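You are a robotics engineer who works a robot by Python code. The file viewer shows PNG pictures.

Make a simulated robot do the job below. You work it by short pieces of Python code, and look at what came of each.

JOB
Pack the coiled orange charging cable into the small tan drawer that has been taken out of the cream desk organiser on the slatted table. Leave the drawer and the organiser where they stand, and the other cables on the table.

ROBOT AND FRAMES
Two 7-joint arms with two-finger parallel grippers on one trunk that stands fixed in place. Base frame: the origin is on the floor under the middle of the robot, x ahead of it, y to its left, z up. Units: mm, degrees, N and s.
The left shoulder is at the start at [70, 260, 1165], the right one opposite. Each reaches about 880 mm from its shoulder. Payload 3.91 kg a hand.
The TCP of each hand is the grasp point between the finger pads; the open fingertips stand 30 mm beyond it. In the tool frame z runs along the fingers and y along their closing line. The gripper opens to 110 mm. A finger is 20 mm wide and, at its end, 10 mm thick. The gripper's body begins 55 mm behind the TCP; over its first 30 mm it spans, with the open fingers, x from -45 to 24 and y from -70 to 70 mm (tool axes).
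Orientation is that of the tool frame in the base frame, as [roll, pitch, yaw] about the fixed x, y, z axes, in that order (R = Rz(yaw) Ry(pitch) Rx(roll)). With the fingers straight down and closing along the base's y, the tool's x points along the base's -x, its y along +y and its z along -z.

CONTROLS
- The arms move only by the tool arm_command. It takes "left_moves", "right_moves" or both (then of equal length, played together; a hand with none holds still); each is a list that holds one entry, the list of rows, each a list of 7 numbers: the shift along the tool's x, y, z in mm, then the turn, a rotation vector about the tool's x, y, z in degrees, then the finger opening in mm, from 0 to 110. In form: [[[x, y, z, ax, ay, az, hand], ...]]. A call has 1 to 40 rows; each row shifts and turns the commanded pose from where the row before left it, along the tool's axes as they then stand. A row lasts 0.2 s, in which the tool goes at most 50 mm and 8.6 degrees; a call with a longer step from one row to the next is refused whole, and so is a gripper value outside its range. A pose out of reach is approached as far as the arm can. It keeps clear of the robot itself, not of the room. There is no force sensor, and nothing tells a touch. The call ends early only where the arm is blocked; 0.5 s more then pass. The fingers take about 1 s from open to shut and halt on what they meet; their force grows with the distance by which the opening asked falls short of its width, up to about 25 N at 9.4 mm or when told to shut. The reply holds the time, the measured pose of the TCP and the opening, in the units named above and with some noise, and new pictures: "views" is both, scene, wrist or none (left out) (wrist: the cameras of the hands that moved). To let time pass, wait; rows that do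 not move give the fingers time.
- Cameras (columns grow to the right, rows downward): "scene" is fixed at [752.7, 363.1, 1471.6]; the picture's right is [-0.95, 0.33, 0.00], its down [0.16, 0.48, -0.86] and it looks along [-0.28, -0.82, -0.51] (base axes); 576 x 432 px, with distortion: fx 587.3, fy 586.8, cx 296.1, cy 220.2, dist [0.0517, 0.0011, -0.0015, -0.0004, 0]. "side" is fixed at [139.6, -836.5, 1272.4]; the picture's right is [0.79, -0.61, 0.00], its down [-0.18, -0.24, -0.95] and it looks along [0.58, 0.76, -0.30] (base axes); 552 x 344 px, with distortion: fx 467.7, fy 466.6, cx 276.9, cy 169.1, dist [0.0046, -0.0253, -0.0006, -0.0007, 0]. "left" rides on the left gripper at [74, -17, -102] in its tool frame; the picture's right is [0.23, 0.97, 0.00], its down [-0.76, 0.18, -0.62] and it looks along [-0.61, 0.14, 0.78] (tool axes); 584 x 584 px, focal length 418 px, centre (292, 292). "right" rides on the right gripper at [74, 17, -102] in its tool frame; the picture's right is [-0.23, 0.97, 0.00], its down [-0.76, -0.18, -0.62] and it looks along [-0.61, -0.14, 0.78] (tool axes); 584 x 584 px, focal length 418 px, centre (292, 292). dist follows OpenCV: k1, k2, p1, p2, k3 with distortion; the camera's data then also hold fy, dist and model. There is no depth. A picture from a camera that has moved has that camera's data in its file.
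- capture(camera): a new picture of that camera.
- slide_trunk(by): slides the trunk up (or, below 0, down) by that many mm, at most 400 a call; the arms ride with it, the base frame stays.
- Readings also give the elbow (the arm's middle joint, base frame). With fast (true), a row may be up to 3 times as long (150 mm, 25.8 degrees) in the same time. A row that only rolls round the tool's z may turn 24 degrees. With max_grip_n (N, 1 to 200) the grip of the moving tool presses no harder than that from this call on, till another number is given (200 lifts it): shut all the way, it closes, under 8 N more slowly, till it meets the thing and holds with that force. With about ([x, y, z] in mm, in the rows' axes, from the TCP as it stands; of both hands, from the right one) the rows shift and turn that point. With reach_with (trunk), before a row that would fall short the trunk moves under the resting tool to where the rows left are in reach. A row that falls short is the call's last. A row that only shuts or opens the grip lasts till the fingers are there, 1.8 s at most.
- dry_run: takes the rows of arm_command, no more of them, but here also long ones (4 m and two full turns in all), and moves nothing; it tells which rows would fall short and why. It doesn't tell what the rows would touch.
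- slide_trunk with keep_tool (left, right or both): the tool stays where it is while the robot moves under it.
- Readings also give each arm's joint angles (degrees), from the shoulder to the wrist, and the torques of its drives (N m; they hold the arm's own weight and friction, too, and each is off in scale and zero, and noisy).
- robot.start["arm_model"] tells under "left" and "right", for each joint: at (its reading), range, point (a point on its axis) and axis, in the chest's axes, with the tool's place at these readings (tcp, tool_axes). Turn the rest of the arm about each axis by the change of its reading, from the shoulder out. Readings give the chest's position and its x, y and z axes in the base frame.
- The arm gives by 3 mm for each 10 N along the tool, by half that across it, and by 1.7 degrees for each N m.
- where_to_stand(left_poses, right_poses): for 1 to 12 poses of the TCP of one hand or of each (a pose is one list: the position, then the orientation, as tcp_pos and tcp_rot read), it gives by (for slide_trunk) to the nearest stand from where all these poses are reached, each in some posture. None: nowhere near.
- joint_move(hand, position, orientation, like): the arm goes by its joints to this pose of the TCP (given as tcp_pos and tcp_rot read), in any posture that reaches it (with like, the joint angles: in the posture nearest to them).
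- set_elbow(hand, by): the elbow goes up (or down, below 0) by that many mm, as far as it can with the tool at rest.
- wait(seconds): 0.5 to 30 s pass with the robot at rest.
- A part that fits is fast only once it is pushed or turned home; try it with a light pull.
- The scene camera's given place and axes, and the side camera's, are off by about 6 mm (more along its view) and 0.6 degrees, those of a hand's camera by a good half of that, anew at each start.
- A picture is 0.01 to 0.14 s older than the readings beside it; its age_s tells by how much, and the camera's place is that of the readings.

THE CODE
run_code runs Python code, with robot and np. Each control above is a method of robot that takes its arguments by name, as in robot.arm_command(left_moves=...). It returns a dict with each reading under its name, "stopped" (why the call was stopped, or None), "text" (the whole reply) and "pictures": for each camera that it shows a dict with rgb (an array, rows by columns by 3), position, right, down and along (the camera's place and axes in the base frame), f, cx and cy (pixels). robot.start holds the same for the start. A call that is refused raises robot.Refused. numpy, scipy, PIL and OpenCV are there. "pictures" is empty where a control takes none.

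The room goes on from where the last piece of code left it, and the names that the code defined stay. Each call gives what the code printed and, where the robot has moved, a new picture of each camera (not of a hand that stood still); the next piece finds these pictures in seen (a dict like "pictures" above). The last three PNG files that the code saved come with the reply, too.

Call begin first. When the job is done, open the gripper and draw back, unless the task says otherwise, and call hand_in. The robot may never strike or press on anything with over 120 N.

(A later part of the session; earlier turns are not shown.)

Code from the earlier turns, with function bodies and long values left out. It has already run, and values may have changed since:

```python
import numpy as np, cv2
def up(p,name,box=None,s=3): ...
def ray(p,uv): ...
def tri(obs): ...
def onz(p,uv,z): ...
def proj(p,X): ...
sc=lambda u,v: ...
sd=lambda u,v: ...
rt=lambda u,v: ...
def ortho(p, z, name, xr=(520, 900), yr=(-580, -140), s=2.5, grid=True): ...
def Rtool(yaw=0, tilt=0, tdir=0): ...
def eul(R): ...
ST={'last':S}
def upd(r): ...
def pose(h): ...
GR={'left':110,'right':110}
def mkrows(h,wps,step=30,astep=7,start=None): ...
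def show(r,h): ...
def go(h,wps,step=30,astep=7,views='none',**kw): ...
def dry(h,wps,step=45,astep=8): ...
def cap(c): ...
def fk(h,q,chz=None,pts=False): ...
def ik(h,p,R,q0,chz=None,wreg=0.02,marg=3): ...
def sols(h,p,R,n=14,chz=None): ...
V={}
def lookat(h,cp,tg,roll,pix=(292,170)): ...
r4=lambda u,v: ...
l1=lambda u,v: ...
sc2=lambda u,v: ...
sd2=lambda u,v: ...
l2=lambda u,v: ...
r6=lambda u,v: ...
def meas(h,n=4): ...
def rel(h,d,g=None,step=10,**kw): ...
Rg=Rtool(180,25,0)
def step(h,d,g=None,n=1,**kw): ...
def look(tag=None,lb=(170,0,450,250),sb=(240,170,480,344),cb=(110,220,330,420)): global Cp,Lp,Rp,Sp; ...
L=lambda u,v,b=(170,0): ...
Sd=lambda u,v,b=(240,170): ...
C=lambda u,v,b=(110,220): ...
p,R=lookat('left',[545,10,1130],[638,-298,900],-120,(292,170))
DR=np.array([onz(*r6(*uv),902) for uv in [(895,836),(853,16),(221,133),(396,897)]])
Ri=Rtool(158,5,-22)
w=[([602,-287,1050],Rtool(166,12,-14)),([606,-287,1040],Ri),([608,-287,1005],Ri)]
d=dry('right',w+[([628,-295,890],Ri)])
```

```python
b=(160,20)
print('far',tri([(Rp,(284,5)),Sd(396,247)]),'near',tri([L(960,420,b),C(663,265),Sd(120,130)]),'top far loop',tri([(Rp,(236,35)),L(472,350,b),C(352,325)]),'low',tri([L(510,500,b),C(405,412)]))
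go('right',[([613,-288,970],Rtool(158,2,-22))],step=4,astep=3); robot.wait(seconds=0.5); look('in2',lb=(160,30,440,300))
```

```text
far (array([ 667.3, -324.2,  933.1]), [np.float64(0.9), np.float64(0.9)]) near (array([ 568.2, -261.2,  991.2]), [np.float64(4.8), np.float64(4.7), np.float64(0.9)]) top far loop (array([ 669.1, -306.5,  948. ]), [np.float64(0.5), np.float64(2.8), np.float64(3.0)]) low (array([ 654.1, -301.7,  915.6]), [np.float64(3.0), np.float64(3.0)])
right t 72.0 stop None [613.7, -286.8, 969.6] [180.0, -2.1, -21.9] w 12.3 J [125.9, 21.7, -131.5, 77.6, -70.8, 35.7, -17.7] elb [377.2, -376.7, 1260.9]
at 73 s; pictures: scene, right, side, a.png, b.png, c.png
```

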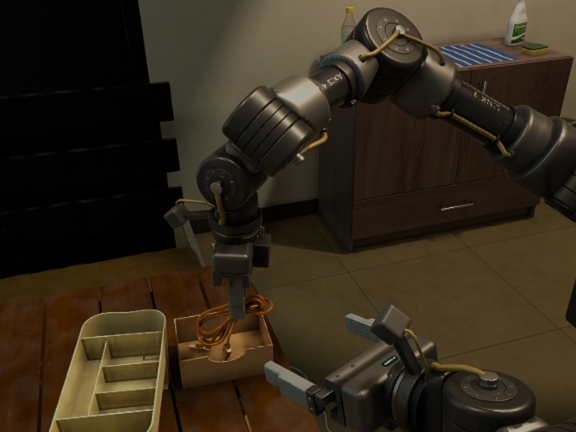

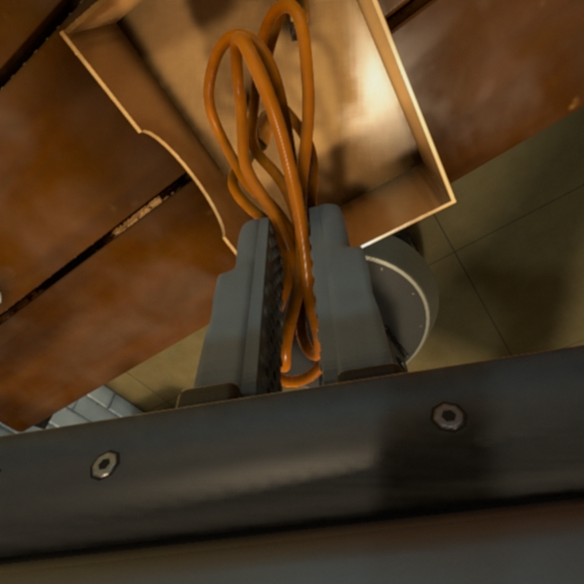

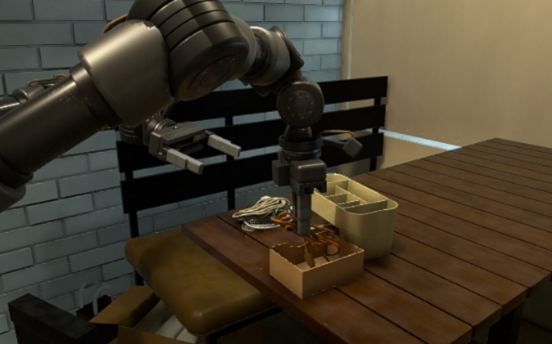

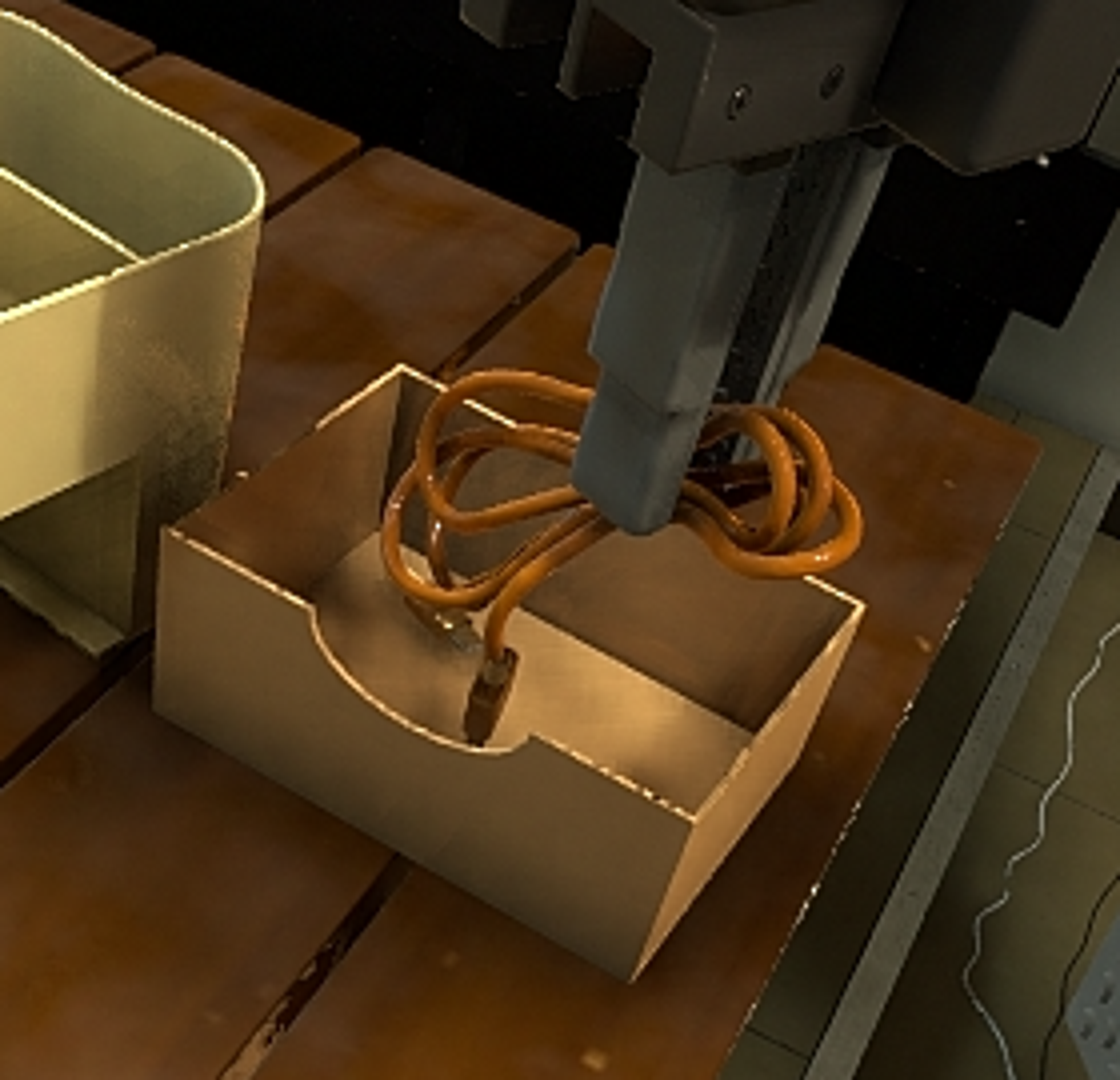

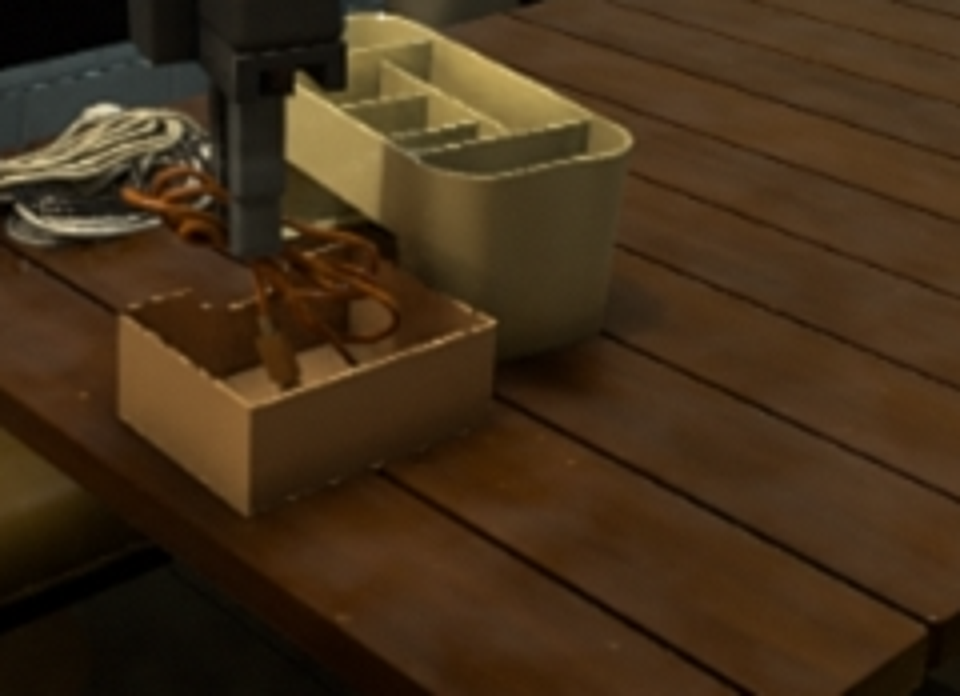

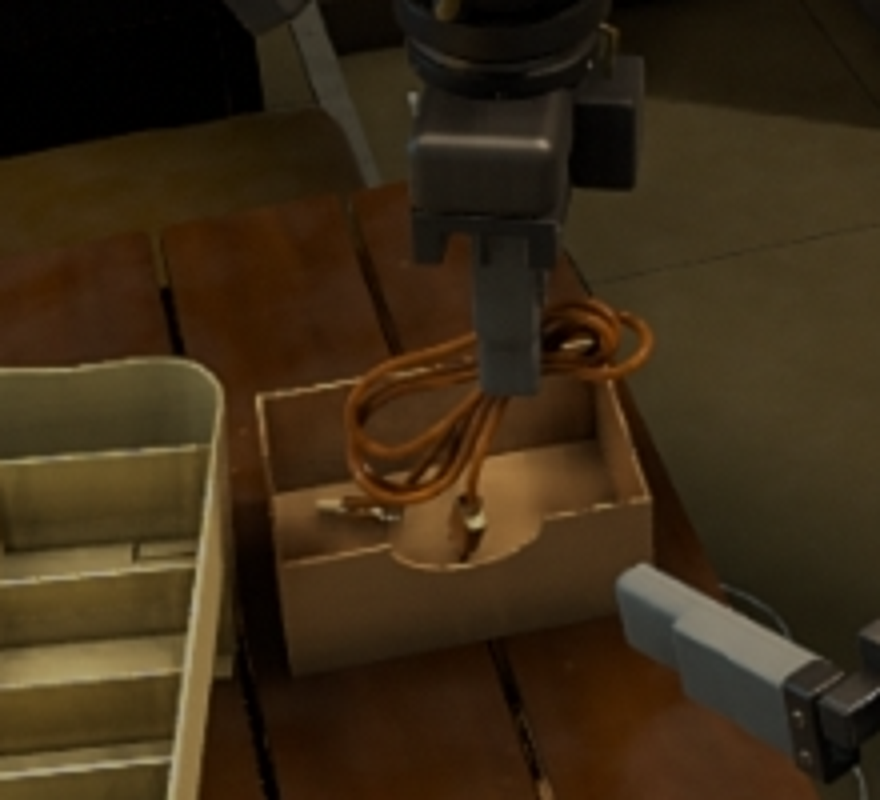

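```python
go('right',[([626,-292,958],Rtool(158,2,-22)),([629,-293,932],Rtool(158,3,-22))],step=4,astep=3); robot.wait(seconds=0.5); look('in3',lb=(160,30,440,300))
```

```text
right t 75.5 stop None [627.3, -292.0, 932.9] [179.9, -2.5, -21.9] w 12.3 J [121.5, 21.7, -132.0, 75.5, -68.2, 32.7, -18.2] elb [387.5, -380.7, 1234.7]
at 76 s; pictures: scene, right, side, a.png, b.png, c.png
```

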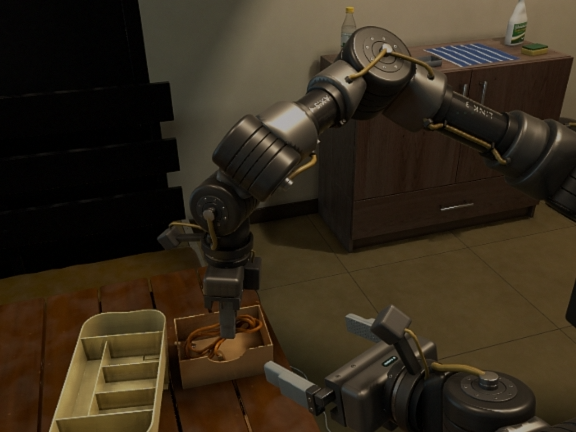

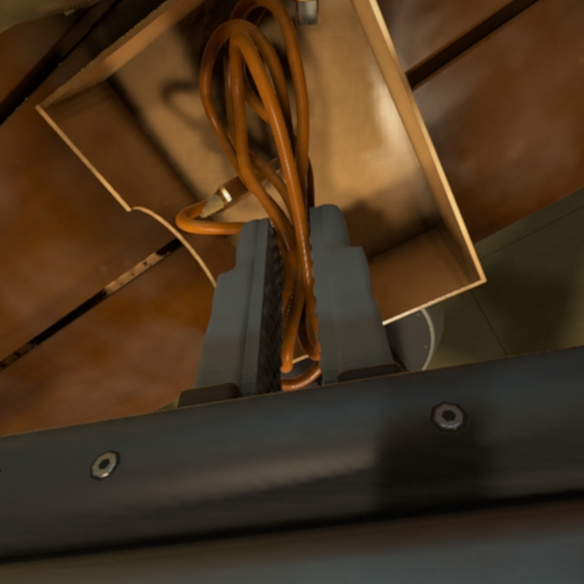

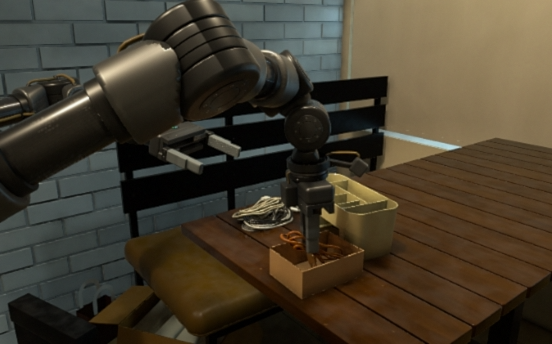

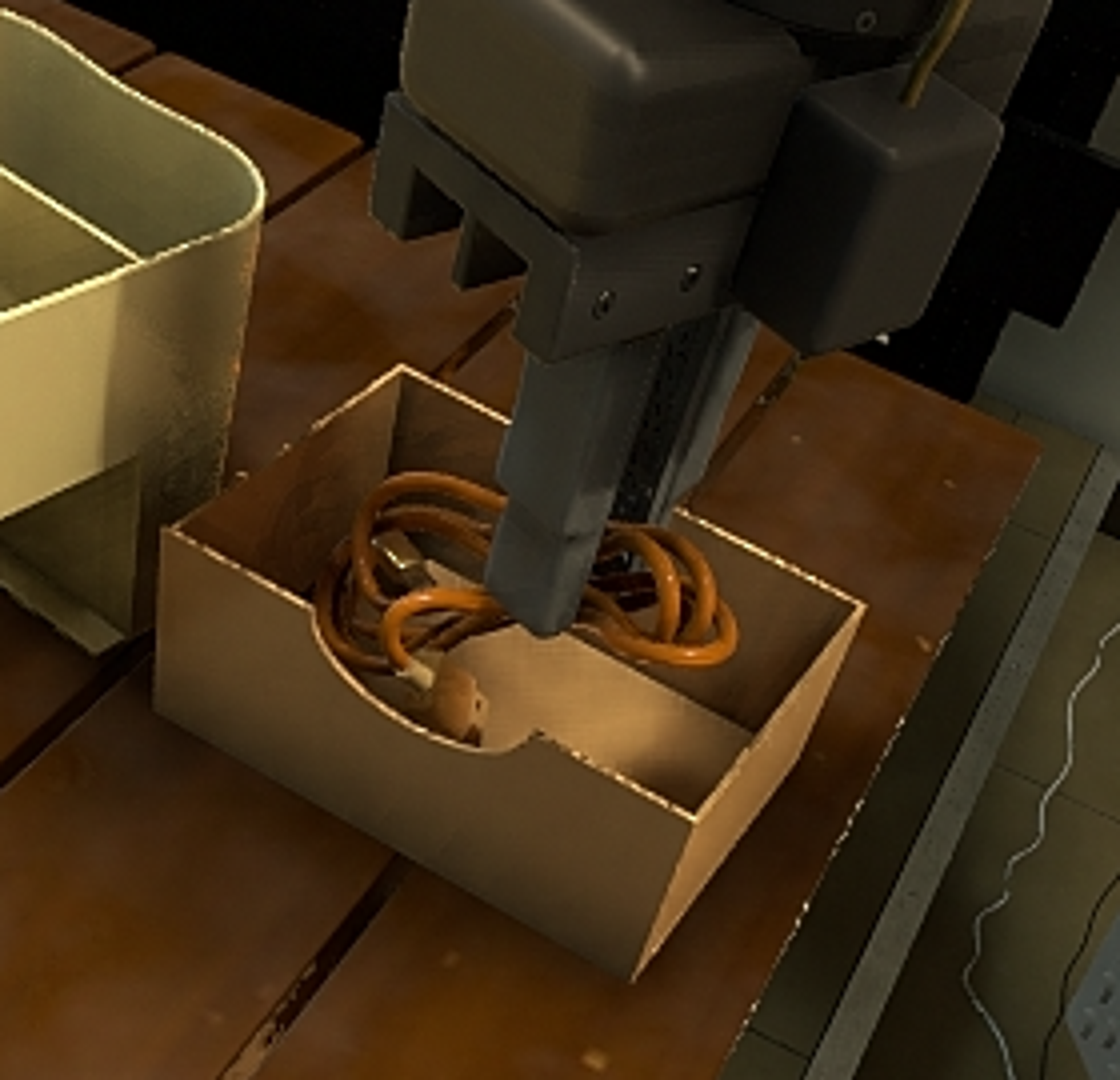

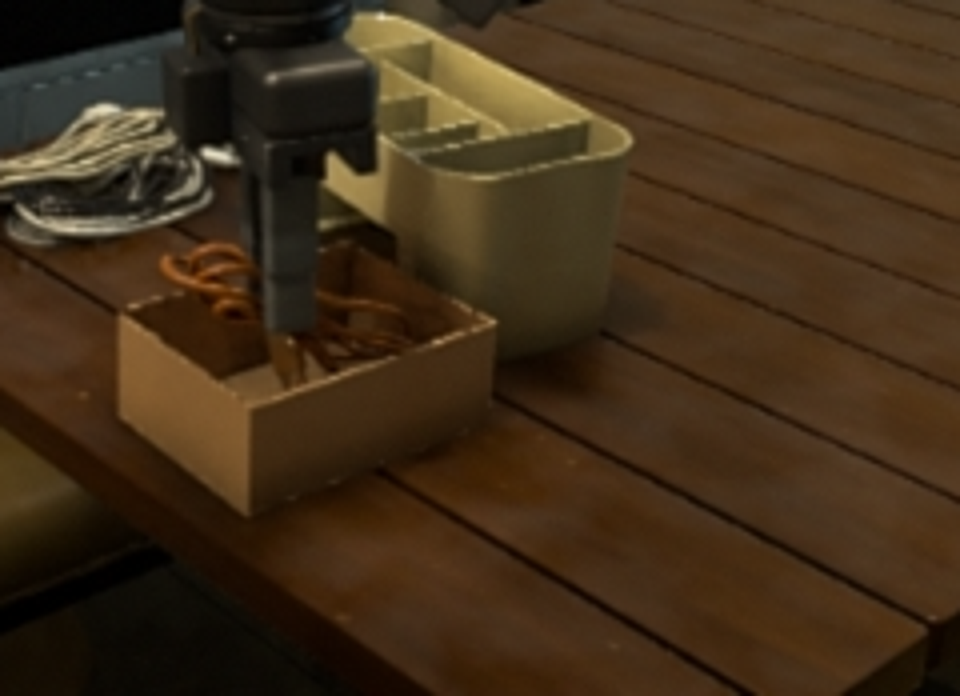

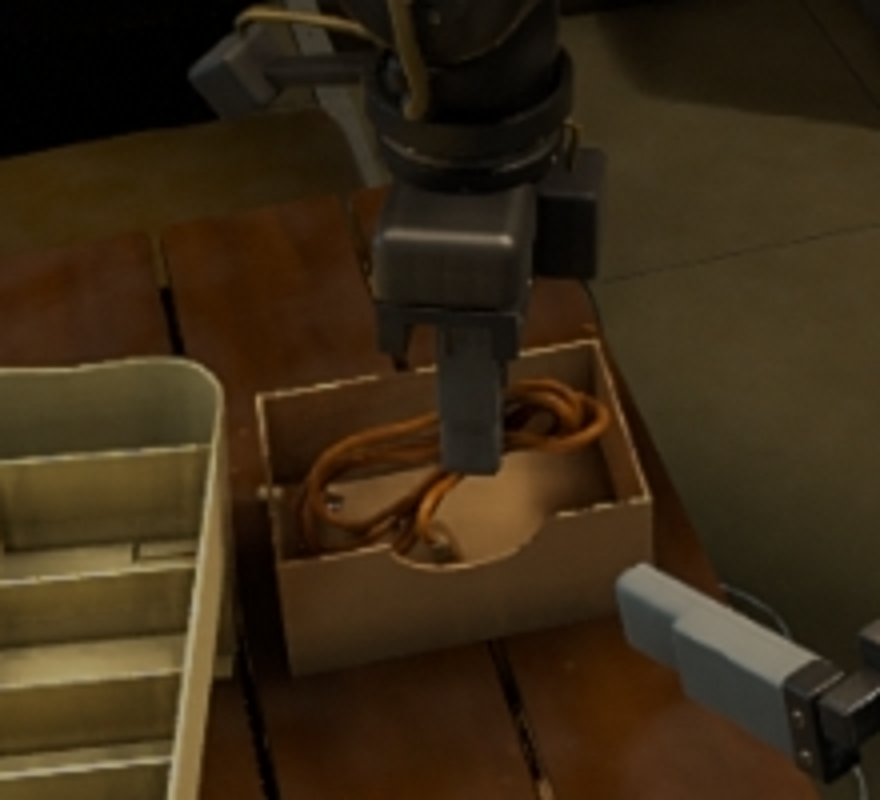

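```python
go('right',[([622,-296,910],Rtool(160,8,-20))],step=3,astep=2); robot.wait(seconds=0.5); look('in4',lb=(160,30,440,300))
print(ST['last']['right_joint torques'])
```

```text
right t 77.9 stop None [623.4, -297.1, 909.6] [180.0, -8.1, -20.0] w 12.4 J [120.1, 25.9, -128.6, 83.9, -66.3, 21.3, -14.7] elb [383.1, -404.0, 1225.3]
[22.28, -2.24, 7.02, -4.14, 0.33, -0.37, 0.02]
at 78 s; pictures: scene, right, side, a.png, b.png, c.png
```

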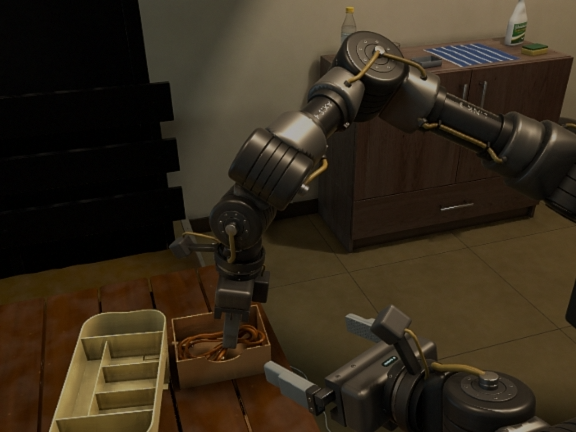

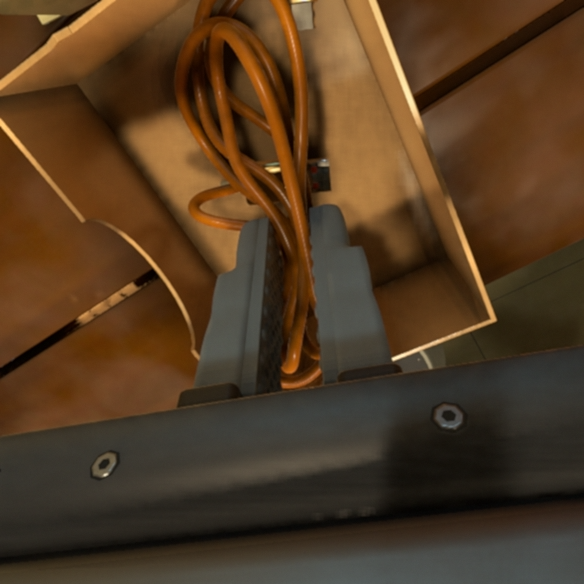

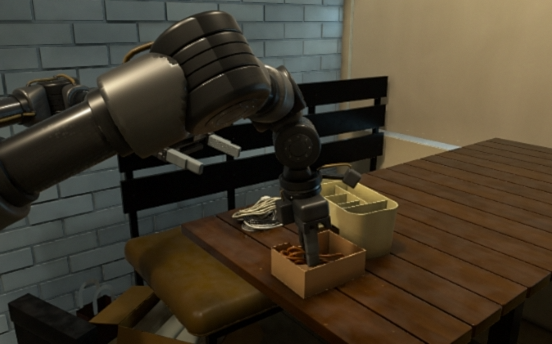

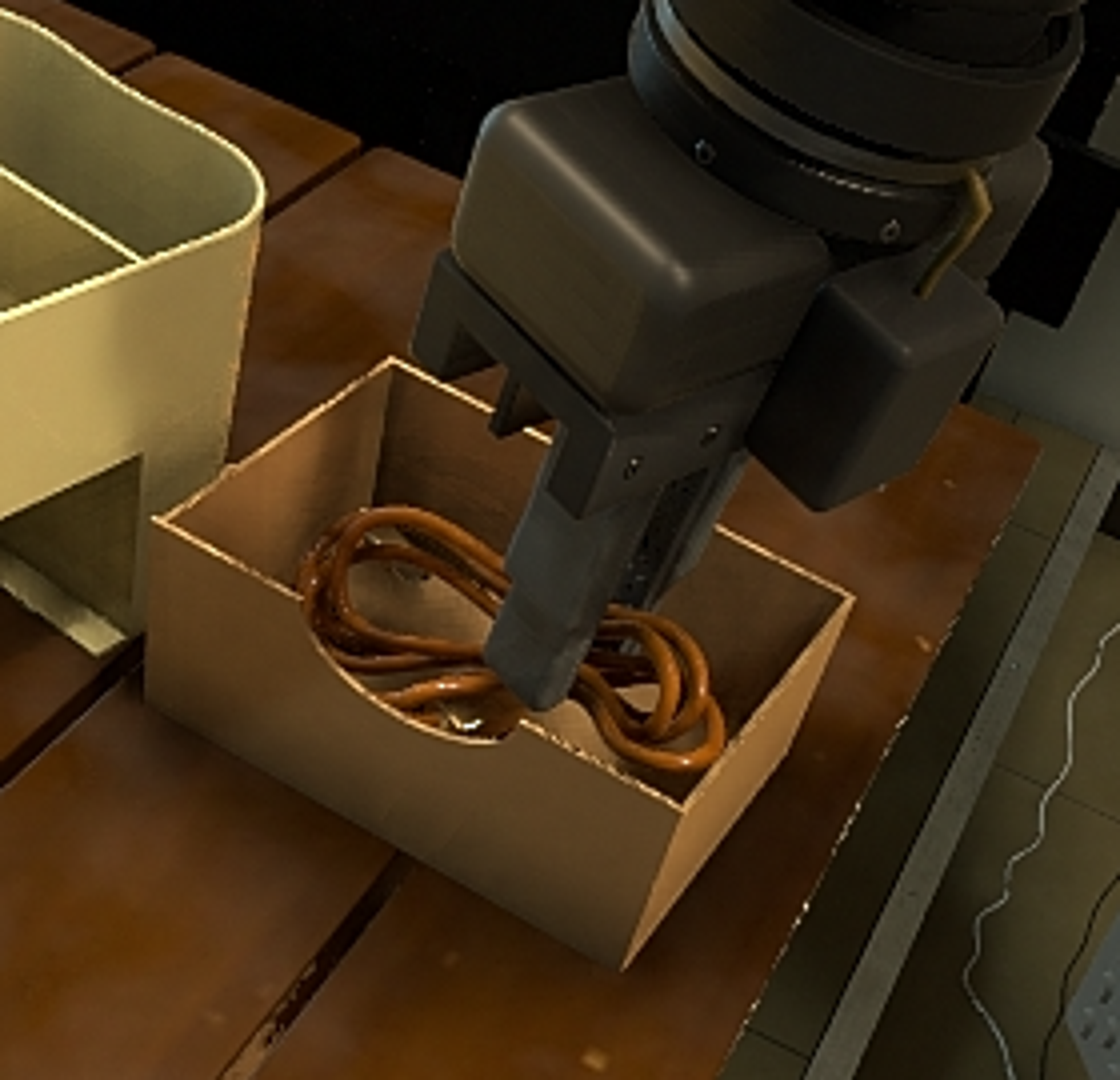

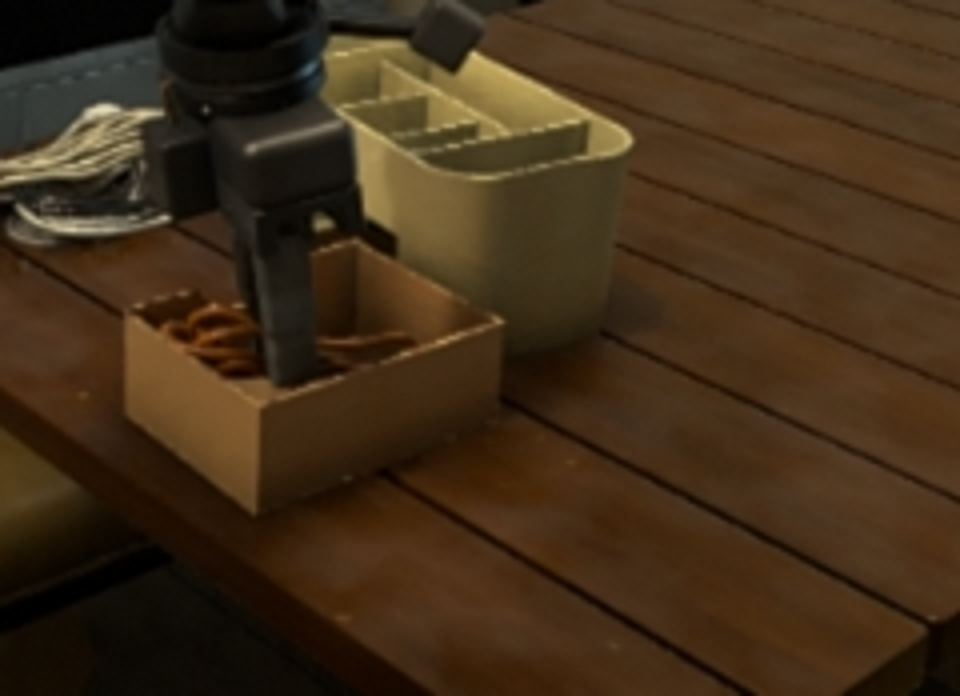

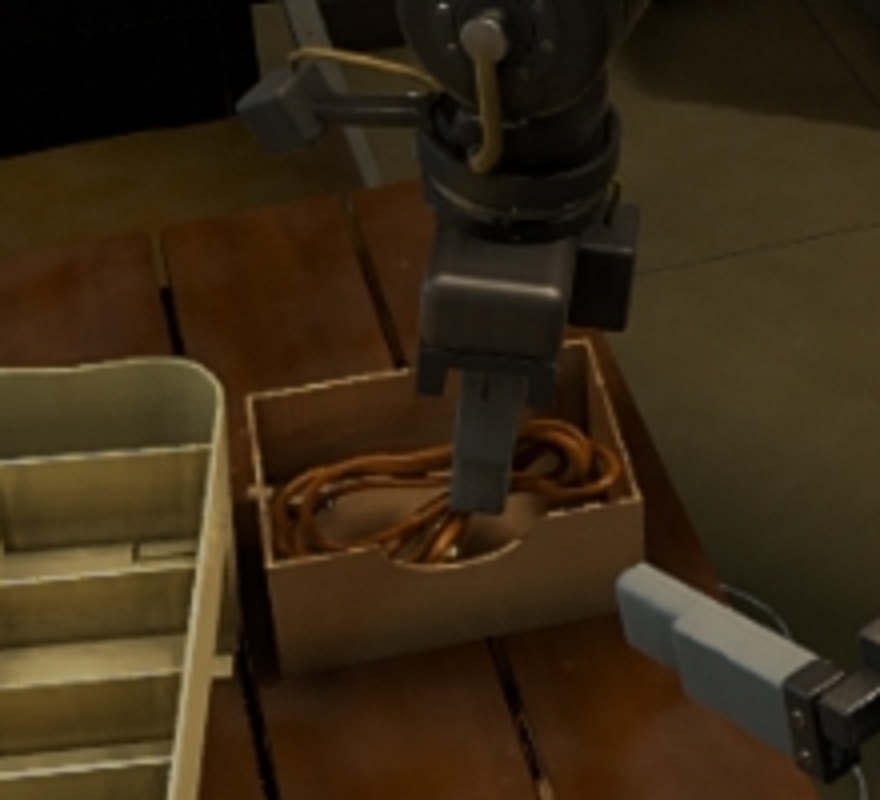

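```python
step('right',[-1,0,-9],n=4)
step('right',[-3,0,-8],n=4)
robot.wait(seconds=0.5); look('in5',lb=(160,30,440,300))
```

```text
None [622.1, -297.3, 900.4] [-179.9, -8.1, -20.1] w 12.4 T [21.31, -2.34, 6.66, -4.3, 0.24, -0.35, -0.05]
None [618.8, -296.7, 894.6] [-179.9, -8.3, -20.0] w 12.4 T [20.0, -2.48, 6.2, -3.49, 0.13, -0.18, -0.06]
at 81 s; pictures: scene, right, side, a.png, b.png, c.png
```

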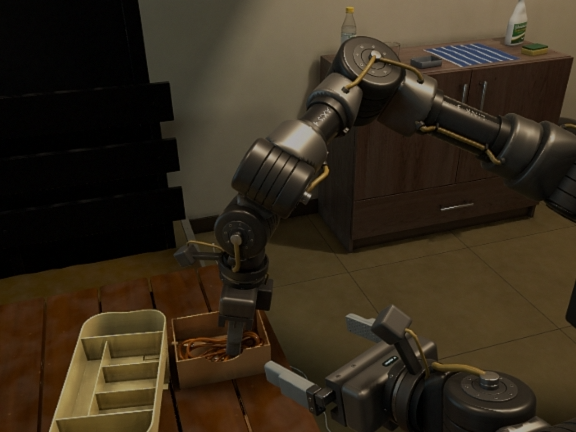

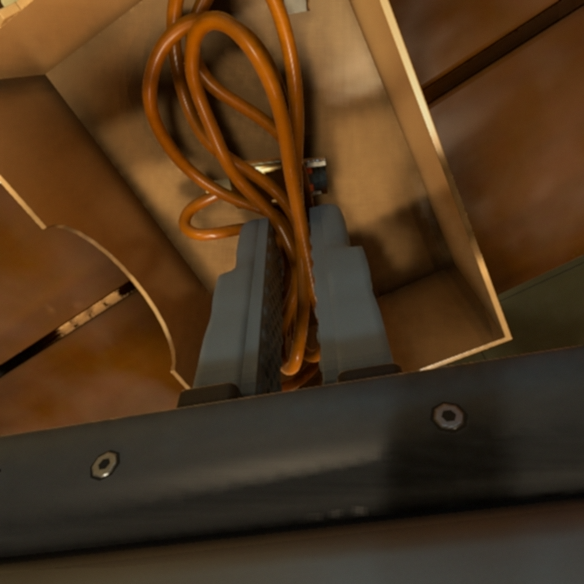

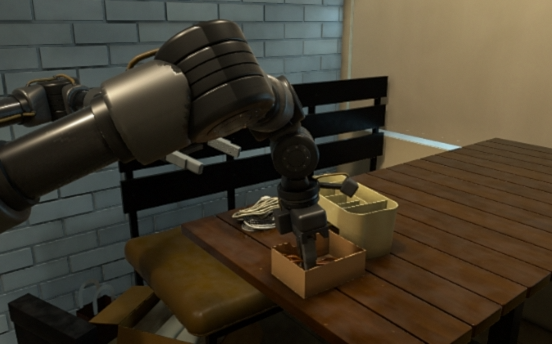

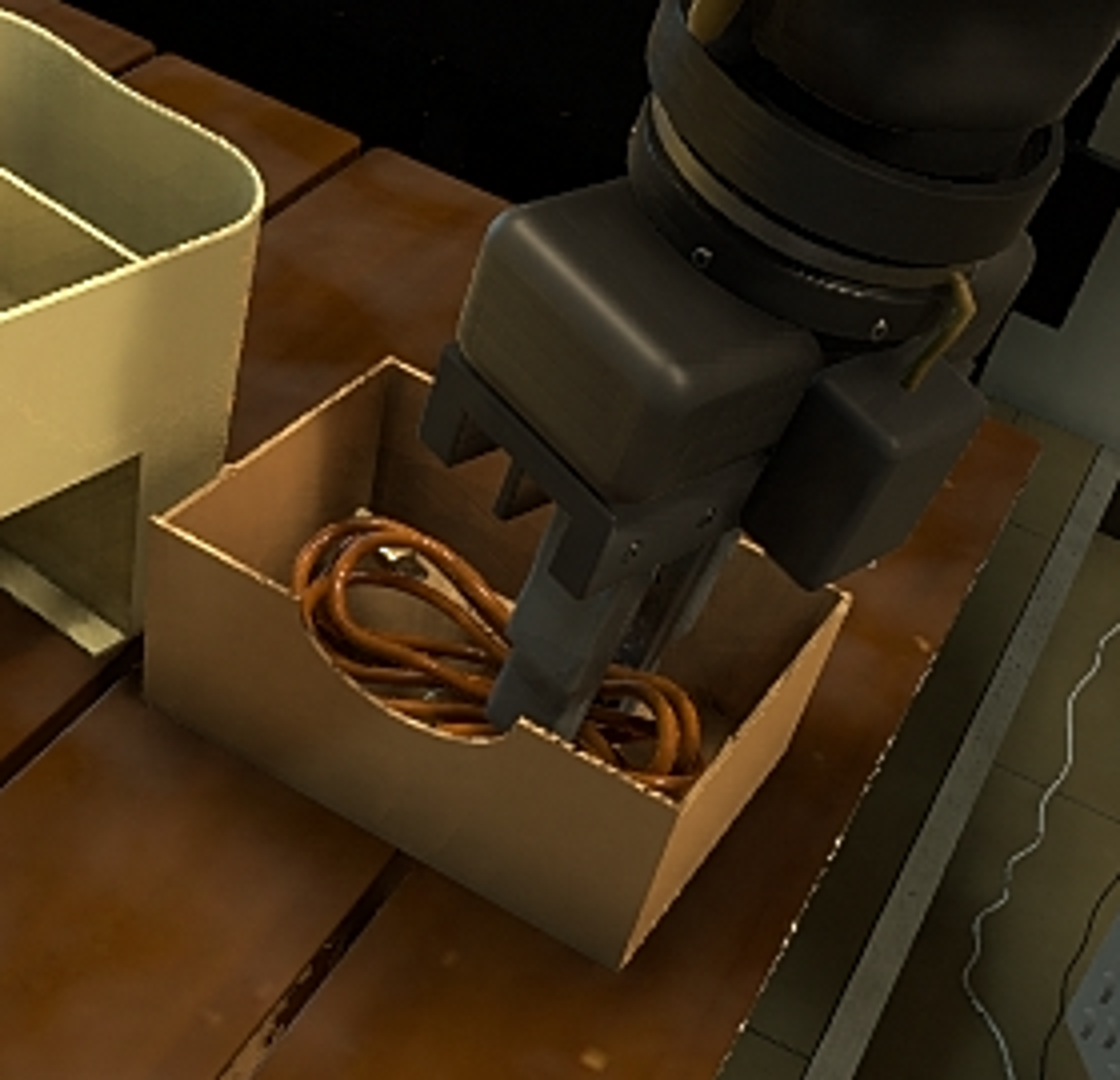

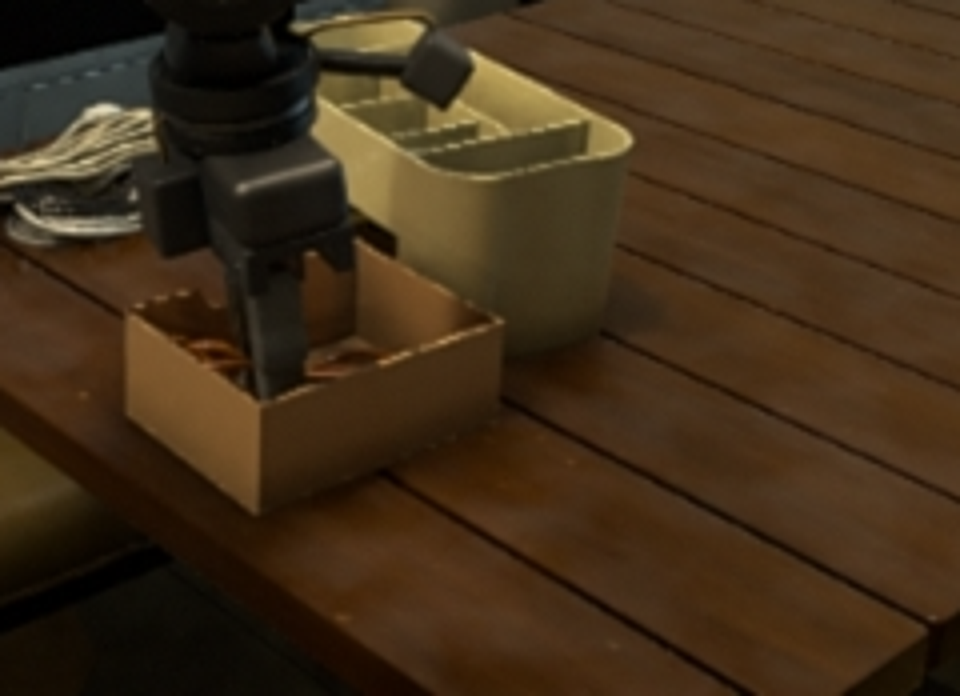

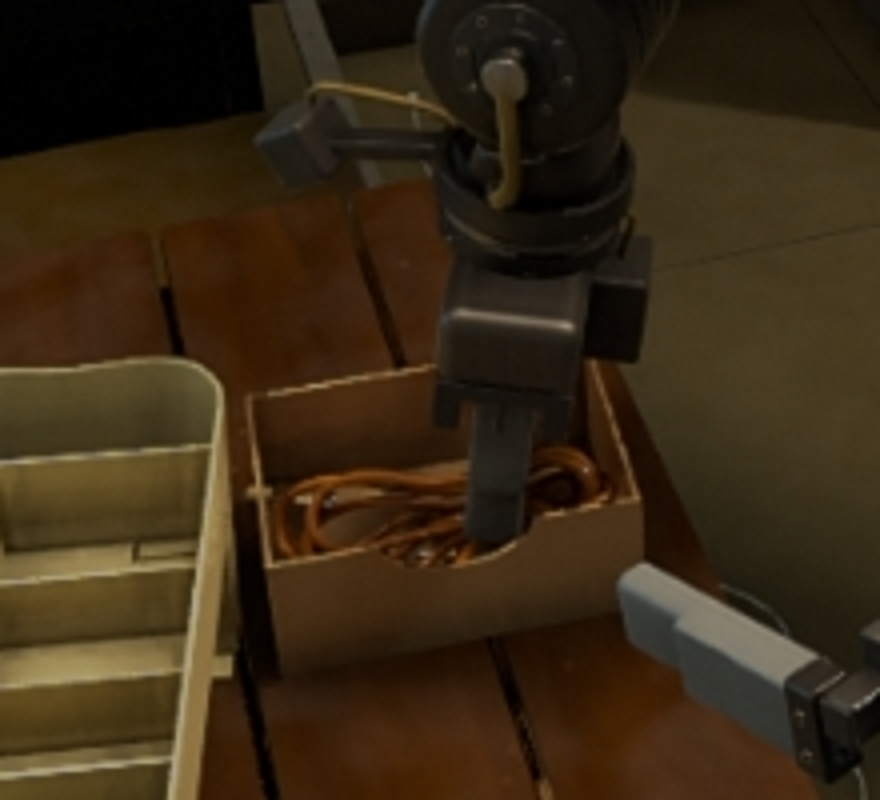

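```python
step('right',[0,0,2.5])
GR['right']=10
step('right',[0,0,0],g=22,n=3)
step('right',[0,0,0],g=38,n=4)
robot.wait(seconds=1); look('rel',lb=(160,30,440,300))
```

```text
None [619.2, -296.8, 895.3] [-179.9, -8.2, -20.1] w 12.4 T [21.23, -3.39, 6.56, -4.23, 0.09, -0.14, -0.09]
None [619.2, -297.3, 894.4] [-179.9, -8.2, -20.1] w 22.1 T [21.46, -3.0, 7.05, -4.18, 0.19, -0.28, -0.06]
None [619.0, -297.2, 894.0] [-179.9, -8.2, -20.1] w 38.0 T [22.18, -2.29, 7.07, -3.85, 0.18, -0.36, 0.0]
at 85 s; pictures: scene, right, side, a.png, b.png, c.png
```

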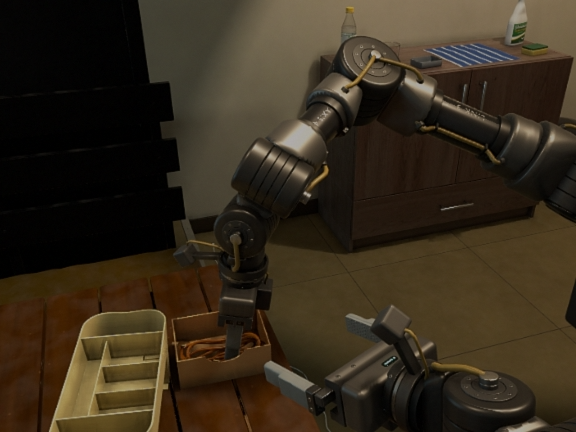

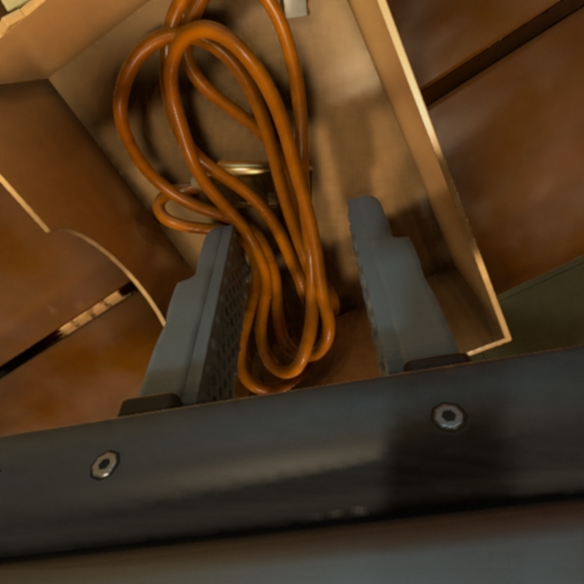

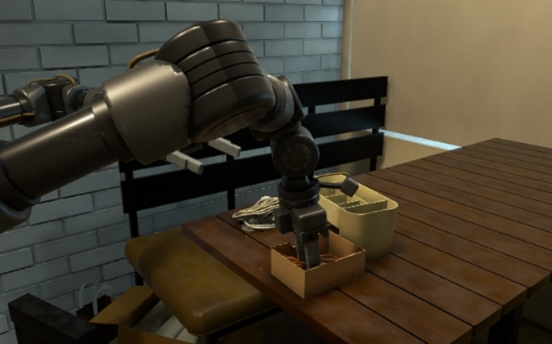

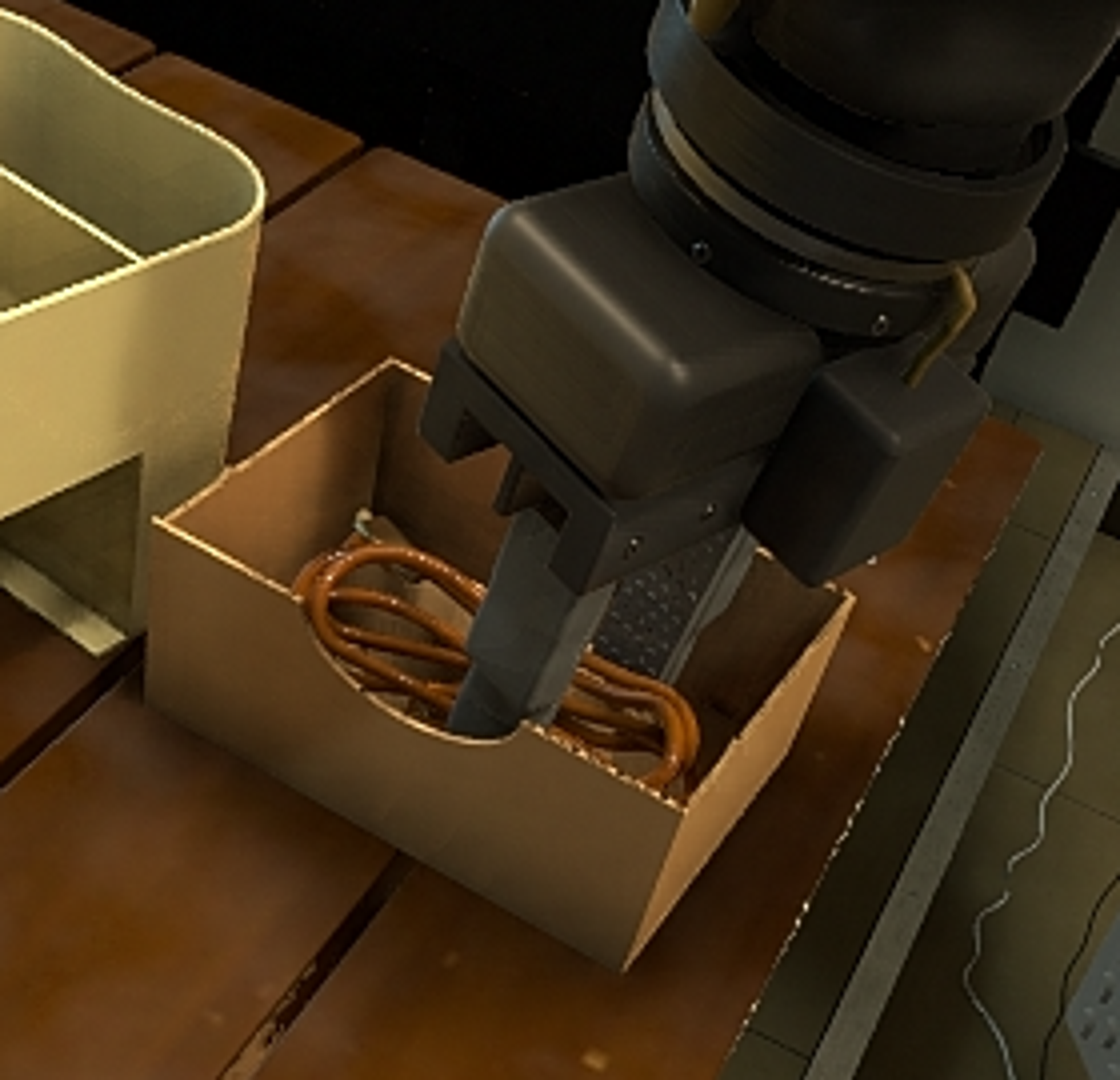

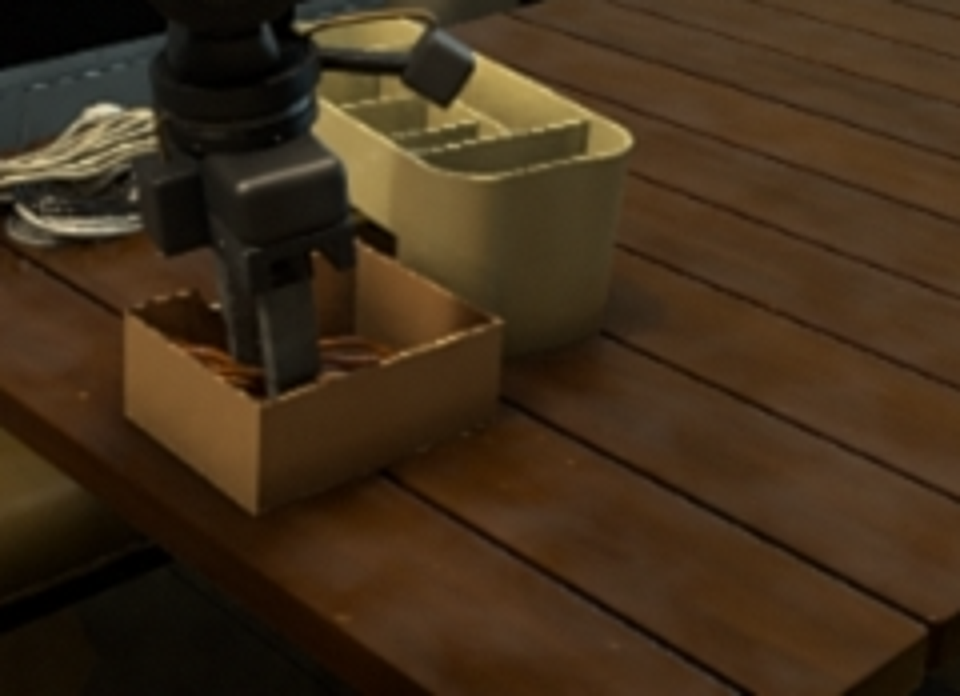

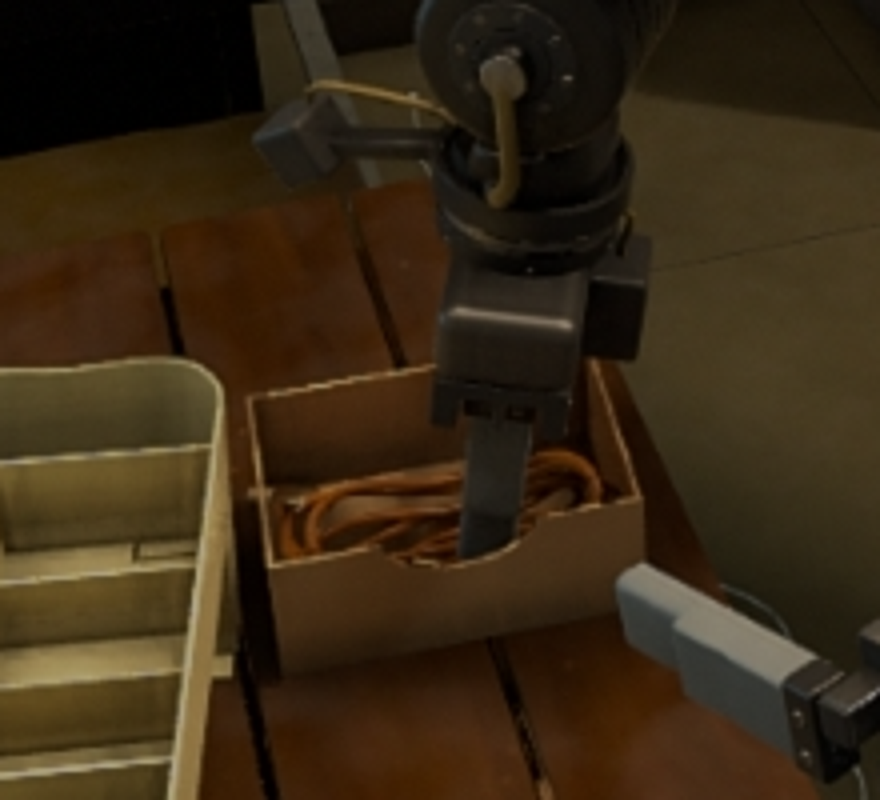

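```python
step('right',[0,3,4],n=2)
step('right',[-2,0,50],n=14)
up(cap('right'),'d.png',None,1)
go('right',[([640,-300,985],Rtool(176,15,-4),38),([640,-300,990],Rtool(176,20,-4),110)],step=10,astep=4)
robot.wait(seconds=1.5); look('out',lb=(160,30,440,300)); up(Rp,'b.png',(120,20,480,380),3)
```

```text
None [617.3, -294.4, 898.0] [-179.9, -8.2, -20.1] w 38.0 T [22.2, -2.95, 7.38, -3.85, 0.12, -0.28, -0.02]
None [617.6, -293.7, 950.3] [-179.9, -8.2, -20.1] w 38.0 T [20.84, -2.82, 6.59, -4.42, 0.31, -0.42, -0.03]
right t 90.9 stop None [641.3, -300.9, 989.7] [-179.7, -20.2, -4.0] w 109.9 J [128.6, 29.8, -126.8, 88.4, -63.9, 16.1, -29.0] elb [344.9, -424.9, 1261.0]
at 92 s; pictures: scene, right, side, a.png, c.png, b.png
```

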